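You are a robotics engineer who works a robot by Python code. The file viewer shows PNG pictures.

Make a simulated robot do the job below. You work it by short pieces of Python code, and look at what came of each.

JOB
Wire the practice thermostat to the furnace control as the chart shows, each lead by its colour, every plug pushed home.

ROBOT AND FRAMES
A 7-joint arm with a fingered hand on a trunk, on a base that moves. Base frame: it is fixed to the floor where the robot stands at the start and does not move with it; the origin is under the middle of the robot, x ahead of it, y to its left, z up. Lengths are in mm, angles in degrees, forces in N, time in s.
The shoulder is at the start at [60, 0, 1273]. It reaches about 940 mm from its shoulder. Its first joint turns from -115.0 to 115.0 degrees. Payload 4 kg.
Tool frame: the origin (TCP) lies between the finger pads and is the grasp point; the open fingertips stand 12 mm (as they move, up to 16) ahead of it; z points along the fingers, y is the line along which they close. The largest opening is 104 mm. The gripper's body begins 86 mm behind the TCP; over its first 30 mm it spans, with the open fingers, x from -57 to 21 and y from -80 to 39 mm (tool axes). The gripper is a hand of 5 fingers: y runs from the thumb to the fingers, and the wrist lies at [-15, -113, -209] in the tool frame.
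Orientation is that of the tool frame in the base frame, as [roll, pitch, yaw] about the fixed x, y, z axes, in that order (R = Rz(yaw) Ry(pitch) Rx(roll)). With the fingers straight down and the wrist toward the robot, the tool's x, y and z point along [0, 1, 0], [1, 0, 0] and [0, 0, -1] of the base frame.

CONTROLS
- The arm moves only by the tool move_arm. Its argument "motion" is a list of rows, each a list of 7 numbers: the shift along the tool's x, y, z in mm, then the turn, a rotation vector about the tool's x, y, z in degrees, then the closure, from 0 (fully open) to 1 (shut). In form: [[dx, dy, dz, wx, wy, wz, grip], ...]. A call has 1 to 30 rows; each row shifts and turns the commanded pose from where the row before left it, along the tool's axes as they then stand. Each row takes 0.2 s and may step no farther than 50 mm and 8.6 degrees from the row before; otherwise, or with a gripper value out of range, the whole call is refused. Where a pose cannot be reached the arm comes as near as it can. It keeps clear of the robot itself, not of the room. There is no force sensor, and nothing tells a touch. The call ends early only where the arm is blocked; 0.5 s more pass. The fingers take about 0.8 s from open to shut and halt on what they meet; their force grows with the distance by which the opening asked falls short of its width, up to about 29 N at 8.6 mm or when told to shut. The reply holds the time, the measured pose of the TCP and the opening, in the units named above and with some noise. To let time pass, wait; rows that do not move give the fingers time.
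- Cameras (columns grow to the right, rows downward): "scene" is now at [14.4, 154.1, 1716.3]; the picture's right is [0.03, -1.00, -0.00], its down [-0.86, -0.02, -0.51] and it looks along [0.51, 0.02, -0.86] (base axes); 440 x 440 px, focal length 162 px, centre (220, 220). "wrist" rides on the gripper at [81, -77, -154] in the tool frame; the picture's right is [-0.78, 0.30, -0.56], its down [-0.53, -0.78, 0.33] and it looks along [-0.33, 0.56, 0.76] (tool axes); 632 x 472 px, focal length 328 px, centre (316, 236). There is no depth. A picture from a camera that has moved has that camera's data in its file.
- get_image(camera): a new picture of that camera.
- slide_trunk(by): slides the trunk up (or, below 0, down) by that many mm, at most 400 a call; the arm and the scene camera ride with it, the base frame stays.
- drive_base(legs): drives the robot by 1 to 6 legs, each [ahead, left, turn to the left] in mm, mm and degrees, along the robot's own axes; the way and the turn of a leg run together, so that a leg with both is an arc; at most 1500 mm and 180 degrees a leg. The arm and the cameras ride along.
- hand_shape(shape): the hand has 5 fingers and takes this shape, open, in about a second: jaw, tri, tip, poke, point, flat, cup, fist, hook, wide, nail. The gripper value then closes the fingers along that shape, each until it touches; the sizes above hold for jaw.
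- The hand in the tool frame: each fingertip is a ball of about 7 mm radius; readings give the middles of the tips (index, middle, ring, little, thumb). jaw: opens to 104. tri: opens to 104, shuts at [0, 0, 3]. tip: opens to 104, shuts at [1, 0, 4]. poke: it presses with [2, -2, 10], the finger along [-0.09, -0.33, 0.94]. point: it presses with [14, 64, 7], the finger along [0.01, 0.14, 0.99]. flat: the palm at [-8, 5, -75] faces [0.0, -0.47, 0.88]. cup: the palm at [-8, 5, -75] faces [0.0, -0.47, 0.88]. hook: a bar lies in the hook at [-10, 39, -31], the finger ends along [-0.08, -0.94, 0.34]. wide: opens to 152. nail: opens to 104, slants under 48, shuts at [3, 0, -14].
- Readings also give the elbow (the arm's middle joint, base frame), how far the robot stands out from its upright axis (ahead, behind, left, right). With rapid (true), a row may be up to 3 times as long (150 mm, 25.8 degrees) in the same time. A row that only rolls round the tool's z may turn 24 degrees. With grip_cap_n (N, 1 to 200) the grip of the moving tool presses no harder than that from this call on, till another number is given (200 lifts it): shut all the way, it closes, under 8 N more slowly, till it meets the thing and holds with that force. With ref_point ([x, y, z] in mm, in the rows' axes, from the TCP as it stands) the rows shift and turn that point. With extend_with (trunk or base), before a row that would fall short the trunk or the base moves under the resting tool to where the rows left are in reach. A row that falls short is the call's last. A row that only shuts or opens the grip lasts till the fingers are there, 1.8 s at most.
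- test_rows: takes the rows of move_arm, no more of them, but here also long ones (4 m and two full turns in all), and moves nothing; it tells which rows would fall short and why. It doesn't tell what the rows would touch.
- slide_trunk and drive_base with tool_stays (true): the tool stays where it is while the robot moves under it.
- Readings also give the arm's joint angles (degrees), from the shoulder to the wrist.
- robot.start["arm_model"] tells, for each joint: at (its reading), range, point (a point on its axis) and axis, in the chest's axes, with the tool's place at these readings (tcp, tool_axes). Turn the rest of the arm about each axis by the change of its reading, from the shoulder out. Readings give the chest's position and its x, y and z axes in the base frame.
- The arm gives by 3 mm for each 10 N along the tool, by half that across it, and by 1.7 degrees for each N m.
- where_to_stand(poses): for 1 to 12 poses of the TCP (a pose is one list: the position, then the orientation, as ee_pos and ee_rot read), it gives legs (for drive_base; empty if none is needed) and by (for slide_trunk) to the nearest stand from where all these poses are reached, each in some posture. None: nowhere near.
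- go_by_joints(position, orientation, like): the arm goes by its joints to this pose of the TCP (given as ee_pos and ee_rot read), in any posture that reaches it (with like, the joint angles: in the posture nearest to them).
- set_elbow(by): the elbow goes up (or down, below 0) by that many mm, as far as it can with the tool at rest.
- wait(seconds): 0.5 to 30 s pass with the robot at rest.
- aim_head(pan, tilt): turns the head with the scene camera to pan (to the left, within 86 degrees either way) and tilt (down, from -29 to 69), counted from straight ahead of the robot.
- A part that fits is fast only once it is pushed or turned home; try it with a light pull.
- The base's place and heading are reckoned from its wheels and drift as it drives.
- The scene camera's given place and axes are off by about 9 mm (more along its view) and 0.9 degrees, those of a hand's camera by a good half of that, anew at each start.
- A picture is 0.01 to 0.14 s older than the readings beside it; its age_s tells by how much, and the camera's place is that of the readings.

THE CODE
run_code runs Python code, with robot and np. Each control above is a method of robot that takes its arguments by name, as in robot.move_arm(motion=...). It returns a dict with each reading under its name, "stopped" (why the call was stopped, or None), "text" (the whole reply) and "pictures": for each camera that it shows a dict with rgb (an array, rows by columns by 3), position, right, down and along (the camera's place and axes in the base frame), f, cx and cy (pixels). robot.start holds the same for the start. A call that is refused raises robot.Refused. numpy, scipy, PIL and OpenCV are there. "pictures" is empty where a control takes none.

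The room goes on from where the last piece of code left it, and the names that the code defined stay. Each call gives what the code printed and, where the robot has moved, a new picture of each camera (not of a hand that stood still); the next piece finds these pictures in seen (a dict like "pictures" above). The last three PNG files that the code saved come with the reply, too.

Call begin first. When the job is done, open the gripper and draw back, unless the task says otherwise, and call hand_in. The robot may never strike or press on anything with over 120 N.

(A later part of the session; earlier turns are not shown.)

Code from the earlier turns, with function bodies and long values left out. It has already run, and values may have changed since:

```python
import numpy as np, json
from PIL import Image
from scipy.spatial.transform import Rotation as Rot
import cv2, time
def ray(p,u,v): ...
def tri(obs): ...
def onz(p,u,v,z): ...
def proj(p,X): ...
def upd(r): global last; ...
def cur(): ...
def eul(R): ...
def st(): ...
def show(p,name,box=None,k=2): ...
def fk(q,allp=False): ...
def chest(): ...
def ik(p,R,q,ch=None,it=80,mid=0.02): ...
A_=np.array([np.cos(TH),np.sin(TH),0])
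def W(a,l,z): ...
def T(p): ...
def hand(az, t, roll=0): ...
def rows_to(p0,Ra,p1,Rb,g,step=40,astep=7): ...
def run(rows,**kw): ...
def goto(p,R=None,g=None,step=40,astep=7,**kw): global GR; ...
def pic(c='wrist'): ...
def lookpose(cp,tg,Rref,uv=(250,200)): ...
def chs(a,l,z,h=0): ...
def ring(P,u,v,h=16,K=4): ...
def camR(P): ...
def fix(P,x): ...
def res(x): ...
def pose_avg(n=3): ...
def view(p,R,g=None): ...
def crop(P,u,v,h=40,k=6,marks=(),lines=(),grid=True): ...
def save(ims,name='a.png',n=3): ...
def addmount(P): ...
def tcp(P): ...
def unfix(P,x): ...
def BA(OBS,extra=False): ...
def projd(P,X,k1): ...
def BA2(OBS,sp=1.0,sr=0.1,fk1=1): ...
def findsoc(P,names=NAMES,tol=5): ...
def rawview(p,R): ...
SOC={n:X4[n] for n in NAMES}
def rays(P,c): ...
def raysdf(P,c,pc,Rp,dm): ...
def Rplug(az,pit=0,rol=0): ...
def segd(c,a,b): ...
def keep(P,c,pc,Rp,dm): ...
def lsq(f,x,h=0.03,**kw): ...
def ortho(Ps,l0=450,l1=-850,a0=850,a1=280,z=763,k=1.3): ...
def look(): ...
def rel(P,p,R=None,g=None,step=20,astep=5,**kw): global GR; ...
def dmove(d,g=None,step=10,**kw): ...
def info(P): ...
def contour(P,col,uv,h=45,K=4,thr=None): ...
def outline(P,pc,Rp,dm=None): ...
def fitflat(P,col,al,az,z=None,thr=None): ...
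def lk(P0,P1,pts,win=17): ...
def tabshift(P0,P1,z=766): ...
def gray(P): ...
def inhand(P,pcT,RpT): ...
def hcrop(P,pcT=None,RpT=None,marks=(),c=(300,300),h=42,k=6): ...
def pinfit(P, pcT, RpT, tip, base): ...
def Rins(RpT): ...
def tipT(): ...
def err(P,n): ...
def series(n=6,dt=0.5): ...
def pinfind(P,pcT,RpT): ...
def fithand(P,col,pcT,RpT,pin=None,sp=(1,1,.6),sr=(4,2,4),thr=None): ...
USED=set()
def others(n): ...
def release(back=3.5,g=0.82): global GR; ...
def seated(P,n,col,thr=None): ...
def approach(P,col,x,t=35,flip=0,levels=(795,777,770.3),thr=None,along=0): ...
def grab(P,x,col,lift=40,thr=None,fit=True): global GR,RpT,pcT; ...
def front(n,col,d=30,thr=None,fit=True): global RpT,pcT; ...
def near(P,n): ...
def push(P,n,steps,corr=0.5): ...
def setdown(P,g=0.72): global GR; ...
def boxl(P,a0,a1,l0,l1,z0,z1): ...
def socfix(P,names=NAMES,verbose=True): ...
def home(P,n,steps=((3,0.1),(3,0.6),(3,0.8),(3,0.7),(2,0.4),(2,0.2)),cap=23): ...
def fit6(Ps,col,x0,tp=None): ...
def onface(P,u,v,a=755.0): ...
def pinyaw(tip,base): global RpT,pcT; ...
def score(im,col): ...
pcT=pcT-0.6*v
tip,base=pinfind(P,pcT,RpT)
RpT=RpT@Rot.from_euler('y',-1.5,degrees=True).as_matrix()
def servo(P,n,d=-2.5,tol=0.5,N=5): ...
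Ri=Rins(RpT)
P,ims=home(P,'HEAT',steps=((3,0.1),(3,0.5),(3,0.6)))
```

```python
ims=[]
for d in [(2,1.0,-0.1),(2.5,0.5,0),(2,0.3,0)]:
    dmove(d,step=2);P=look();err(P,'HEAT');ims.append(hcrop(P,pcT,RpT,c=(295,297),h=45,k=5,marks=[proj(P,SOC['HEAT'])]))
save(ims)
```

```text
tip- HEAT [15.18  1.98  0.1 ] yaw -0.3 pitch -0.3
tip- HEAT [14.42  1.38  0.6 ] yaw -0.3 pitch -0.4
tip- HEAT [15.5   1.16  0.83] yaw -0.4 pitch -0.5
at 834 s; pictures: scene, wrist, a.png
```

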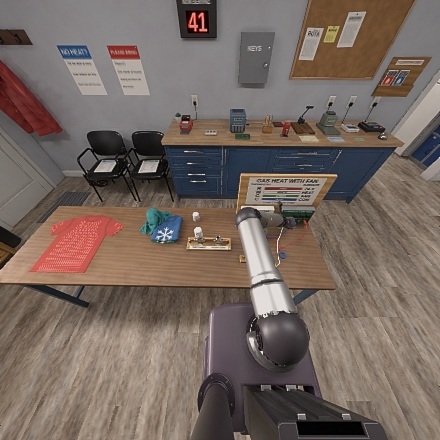

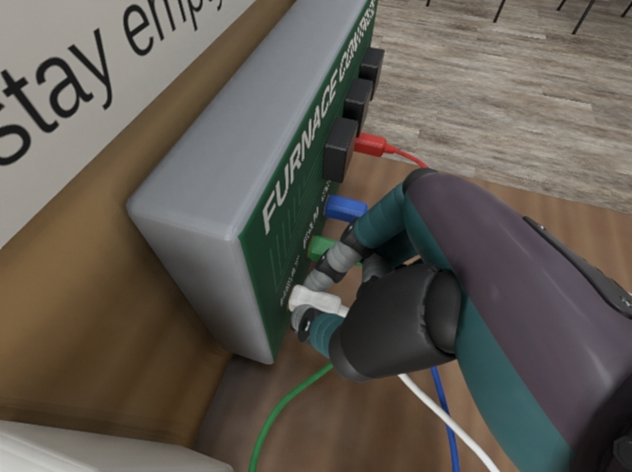

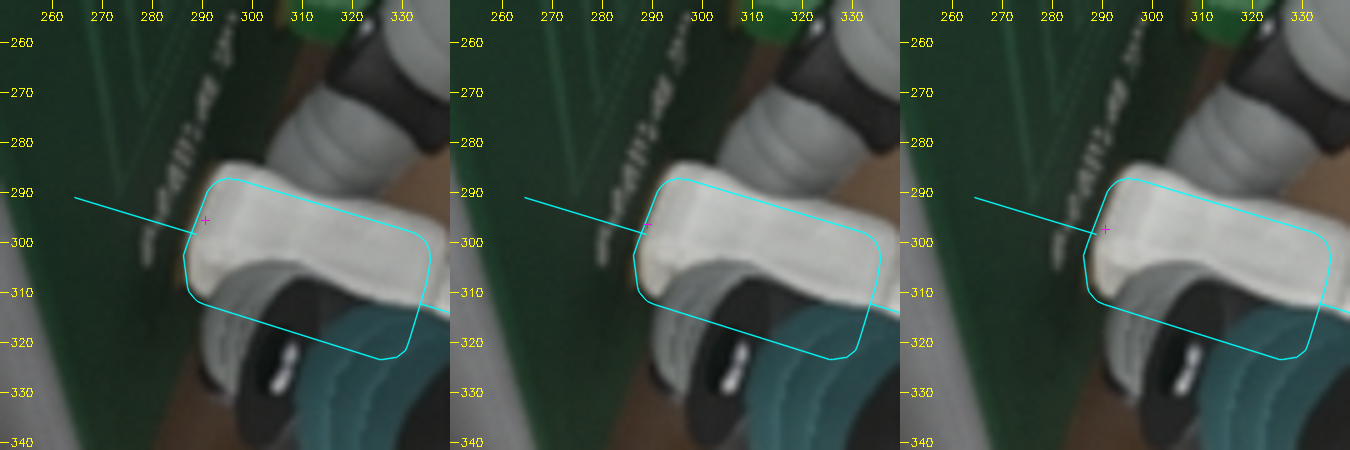

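```python
dmove((-3.5,-2.5,0),step=3)
Q=release(back=3.5,g=0.83);USED.add('HEAT')
goto(W(680,-580,900),hand(0,35),step=15)
V=[]
for l in (-640,-560,-420,-330):
    goto(W(690,l,900),hand(0,30),step=20);V.append(socfix(look(),['Y','COOL']))
ims=[]
for n,i in [('C',3),('R',3),('W',2),('G',2),('HEAT',1),('FAN',1),('COM',0),('24V',0)]:
    P=V[i];pc=SOC[n]-13.6*A_;ims.append(crop(P,*proj(P,pc),h=28,k=7,grid=False,lines=outline(P,pc,Rplug(0))[:-2]));cv2.putText(ims[-1],n,(8,24),0,0.8,(255,255,0),2)
save(ims,n=4)
```

```text
open 16.3 [[0.3, 16.1, 4.5], [0.1, -17.5, 3.2]]
off by [-2.81 -0.69 -0.9 ] 0.22360677504512938
socfix ['COOL'] [ 0.56 -0.02  0.18] px 0.01
off by [ 1.56 -3.59 -1.1 ] 0.28289610215110694
socfix ['COOL'] [-0.49  1.07 -1.01] px 0.08
off by [0.01 2.37 2.  ] 0.3741050719566062
socfix ['Y'] [-0.58  0.18 -0.2 ] px 0.00
socfix ['Y'] [0.39 0.18 0.02] px 0.02
at 851 s; pictures: scene, wrist, a.png
```

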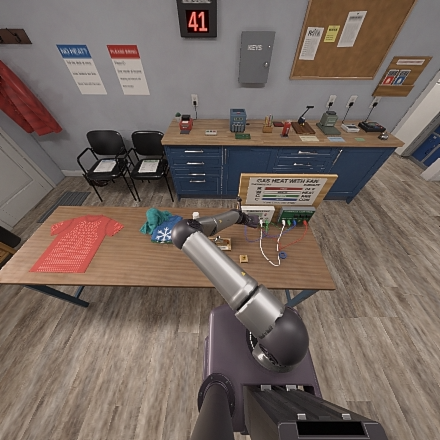

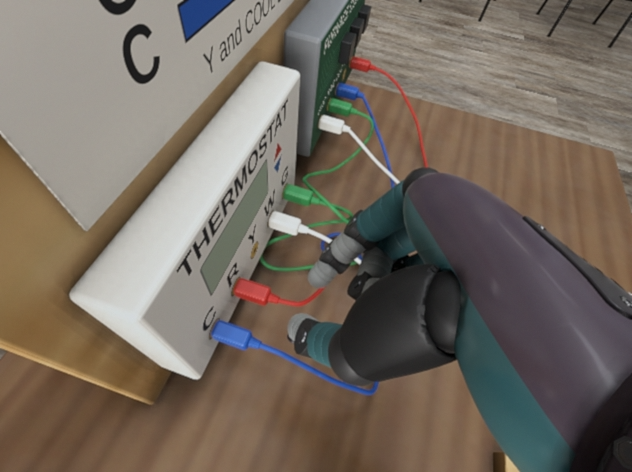

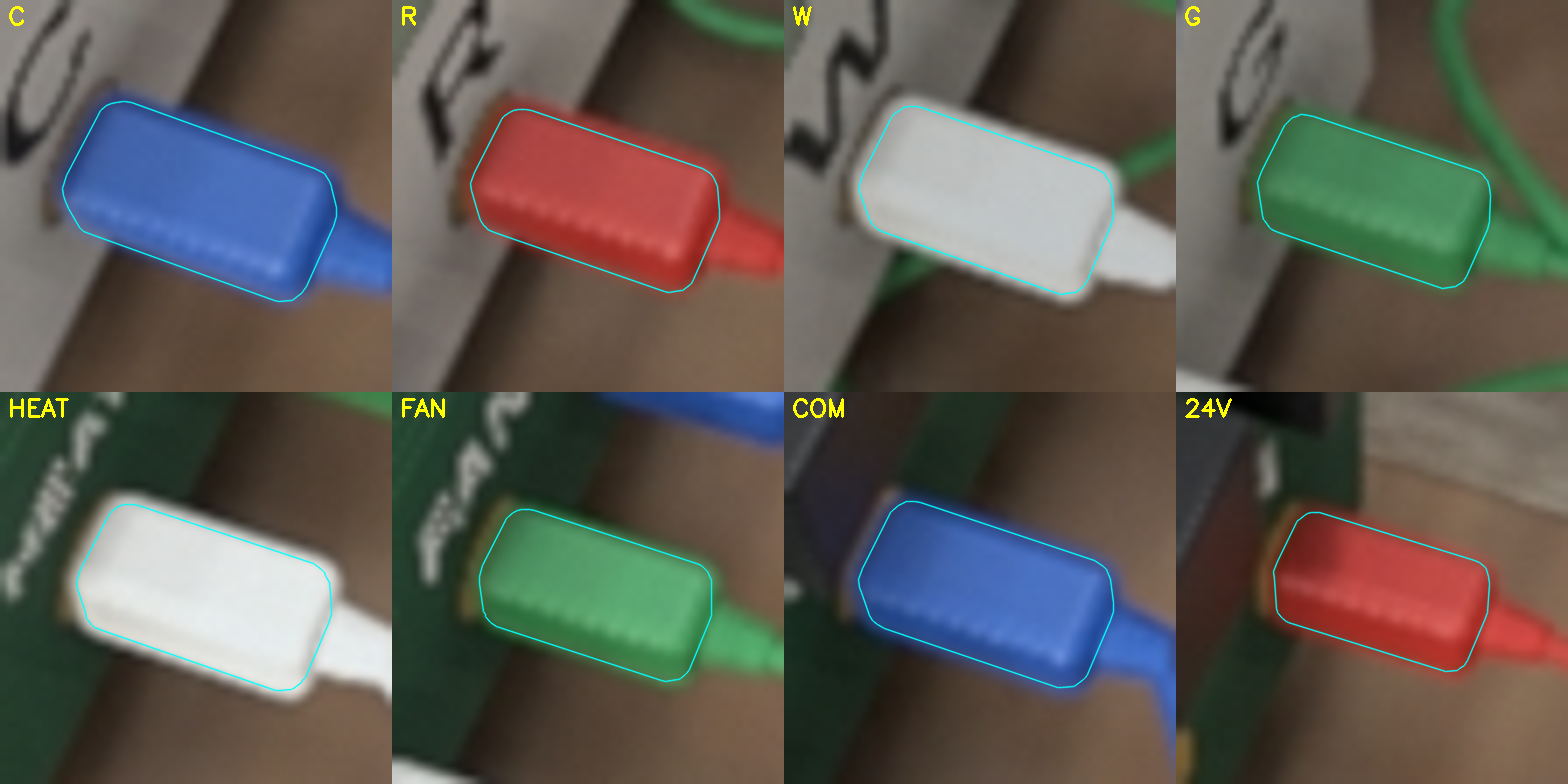

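```python
goto(W(560,-380,1000),hand(10,30),g=0.72,step=25)
r=upd(robot.go_by_joints(position=W(480,-480,1050).tolist(),orientation=eul(hand(80,0,20)).tolist(),like=[20,35,0,110,0,20,-20]));M1=look()
goto(W(480,-660,1050));M2=look()
p,R=lookpose(W(370,-520,1080),W(760,-520,900),hand(70,30,-30),(230,170));goto(p,R,step=30);F=look();show(F,'a.png',k=2)
goto(W(450,-330,1100),hand(80,0,25));goto(W(450,-80,1100));M3=look()
Image.fromarray(ortho([M1,M2,M3],l0=200,k=1.3)).save('b.png')
```

```text
off by [ 1.71 -1.41  2.1 ] 0.09999999999999612
off by [-2.14 -0.89 -4.01] 0.19499814868952417
off by [-3.93 -2.32  4.2 ] 0.14129788000607188
at 870 s; pictures: scene, wrist, a.png, b.png
```

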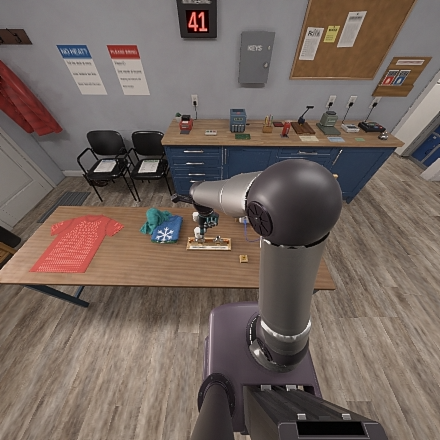

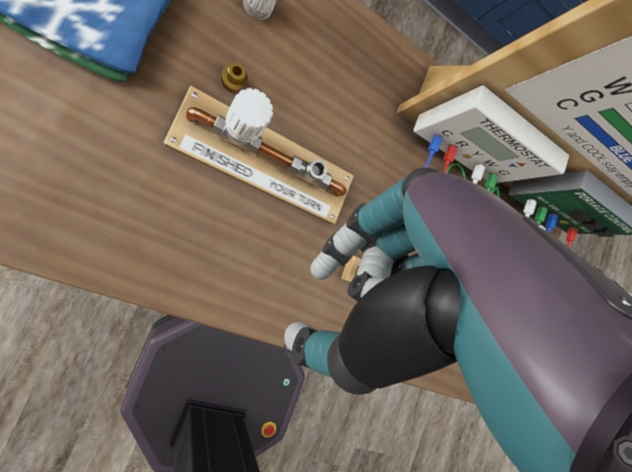

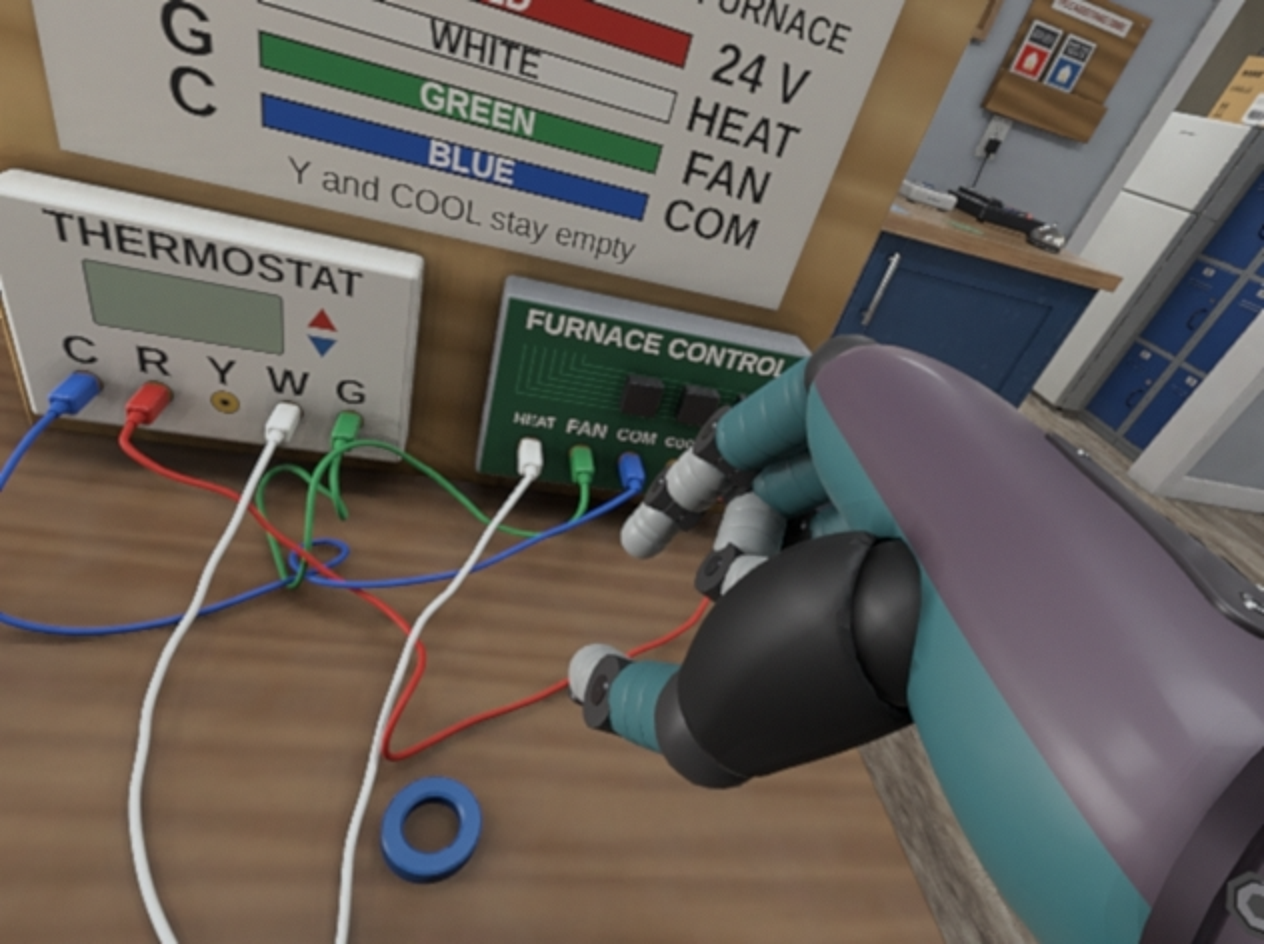

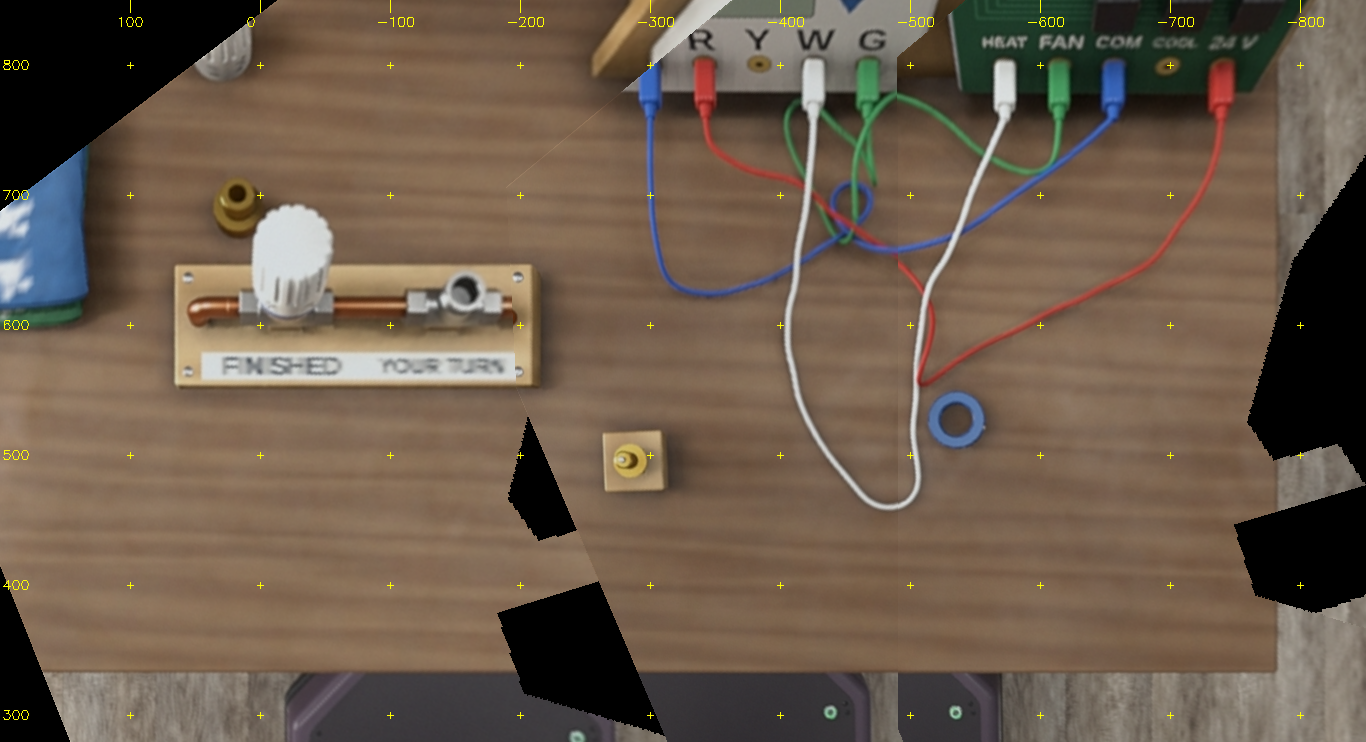

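```python
goto(W(380,-480,1120),hand(75,0),g=0.0,step=30)
upd(robot.wait(seconds=10));P=look();st();show(P,'a.png',box=(0,0,480,300),k=3)
```

```text
off by [ 5.26  2.88 -3.3 ] 0.22360677504511986
pos [539.5, -296.0, 1116.6] rot [-179.9, 0.0, 97.6] w 96.8 q [-32.4, -5.2, -72.3, 134.0, 37.3, 16.9, -58.7] elbow [175.5, -272.0, 1560.1] t 885.0
at 886 s; pictures: scene, wrist, a.png
```

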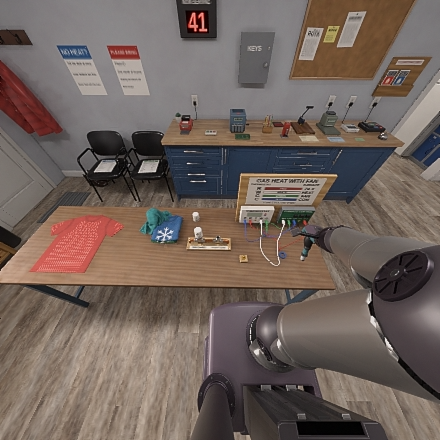

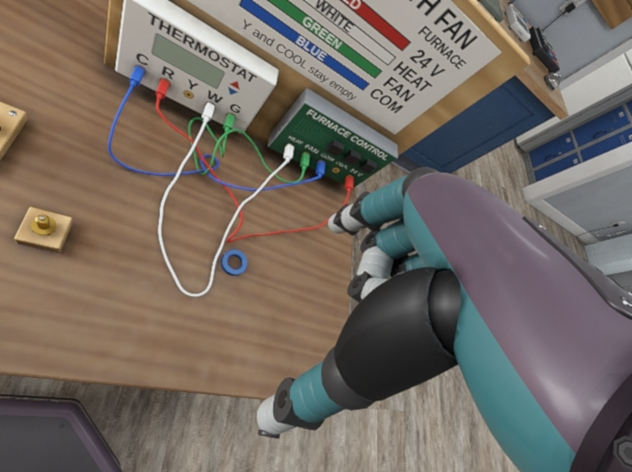

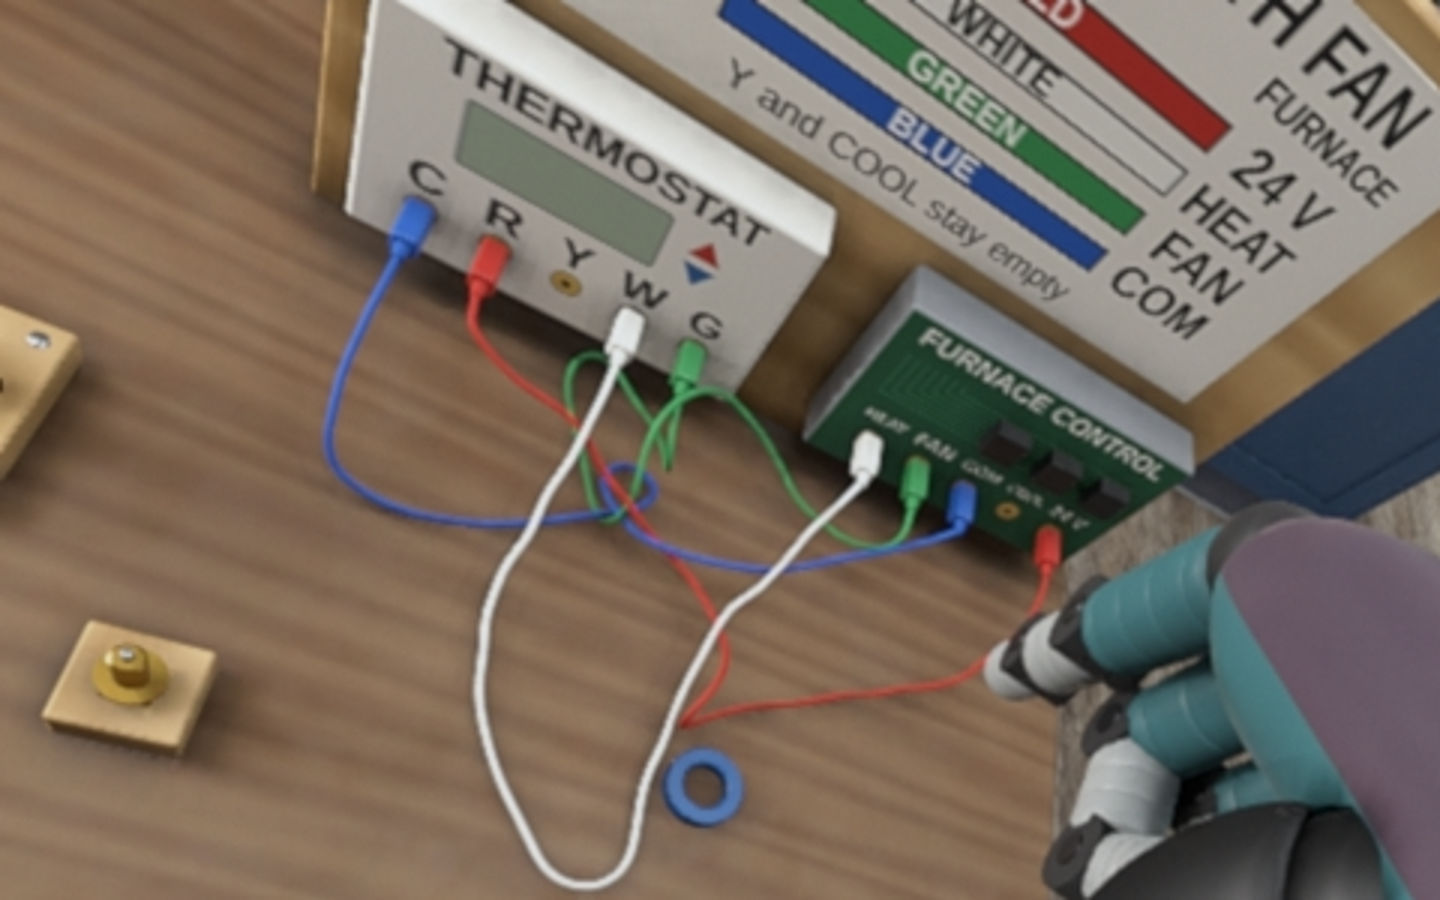

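Request:
hand_in()

```text
Handed in.
```

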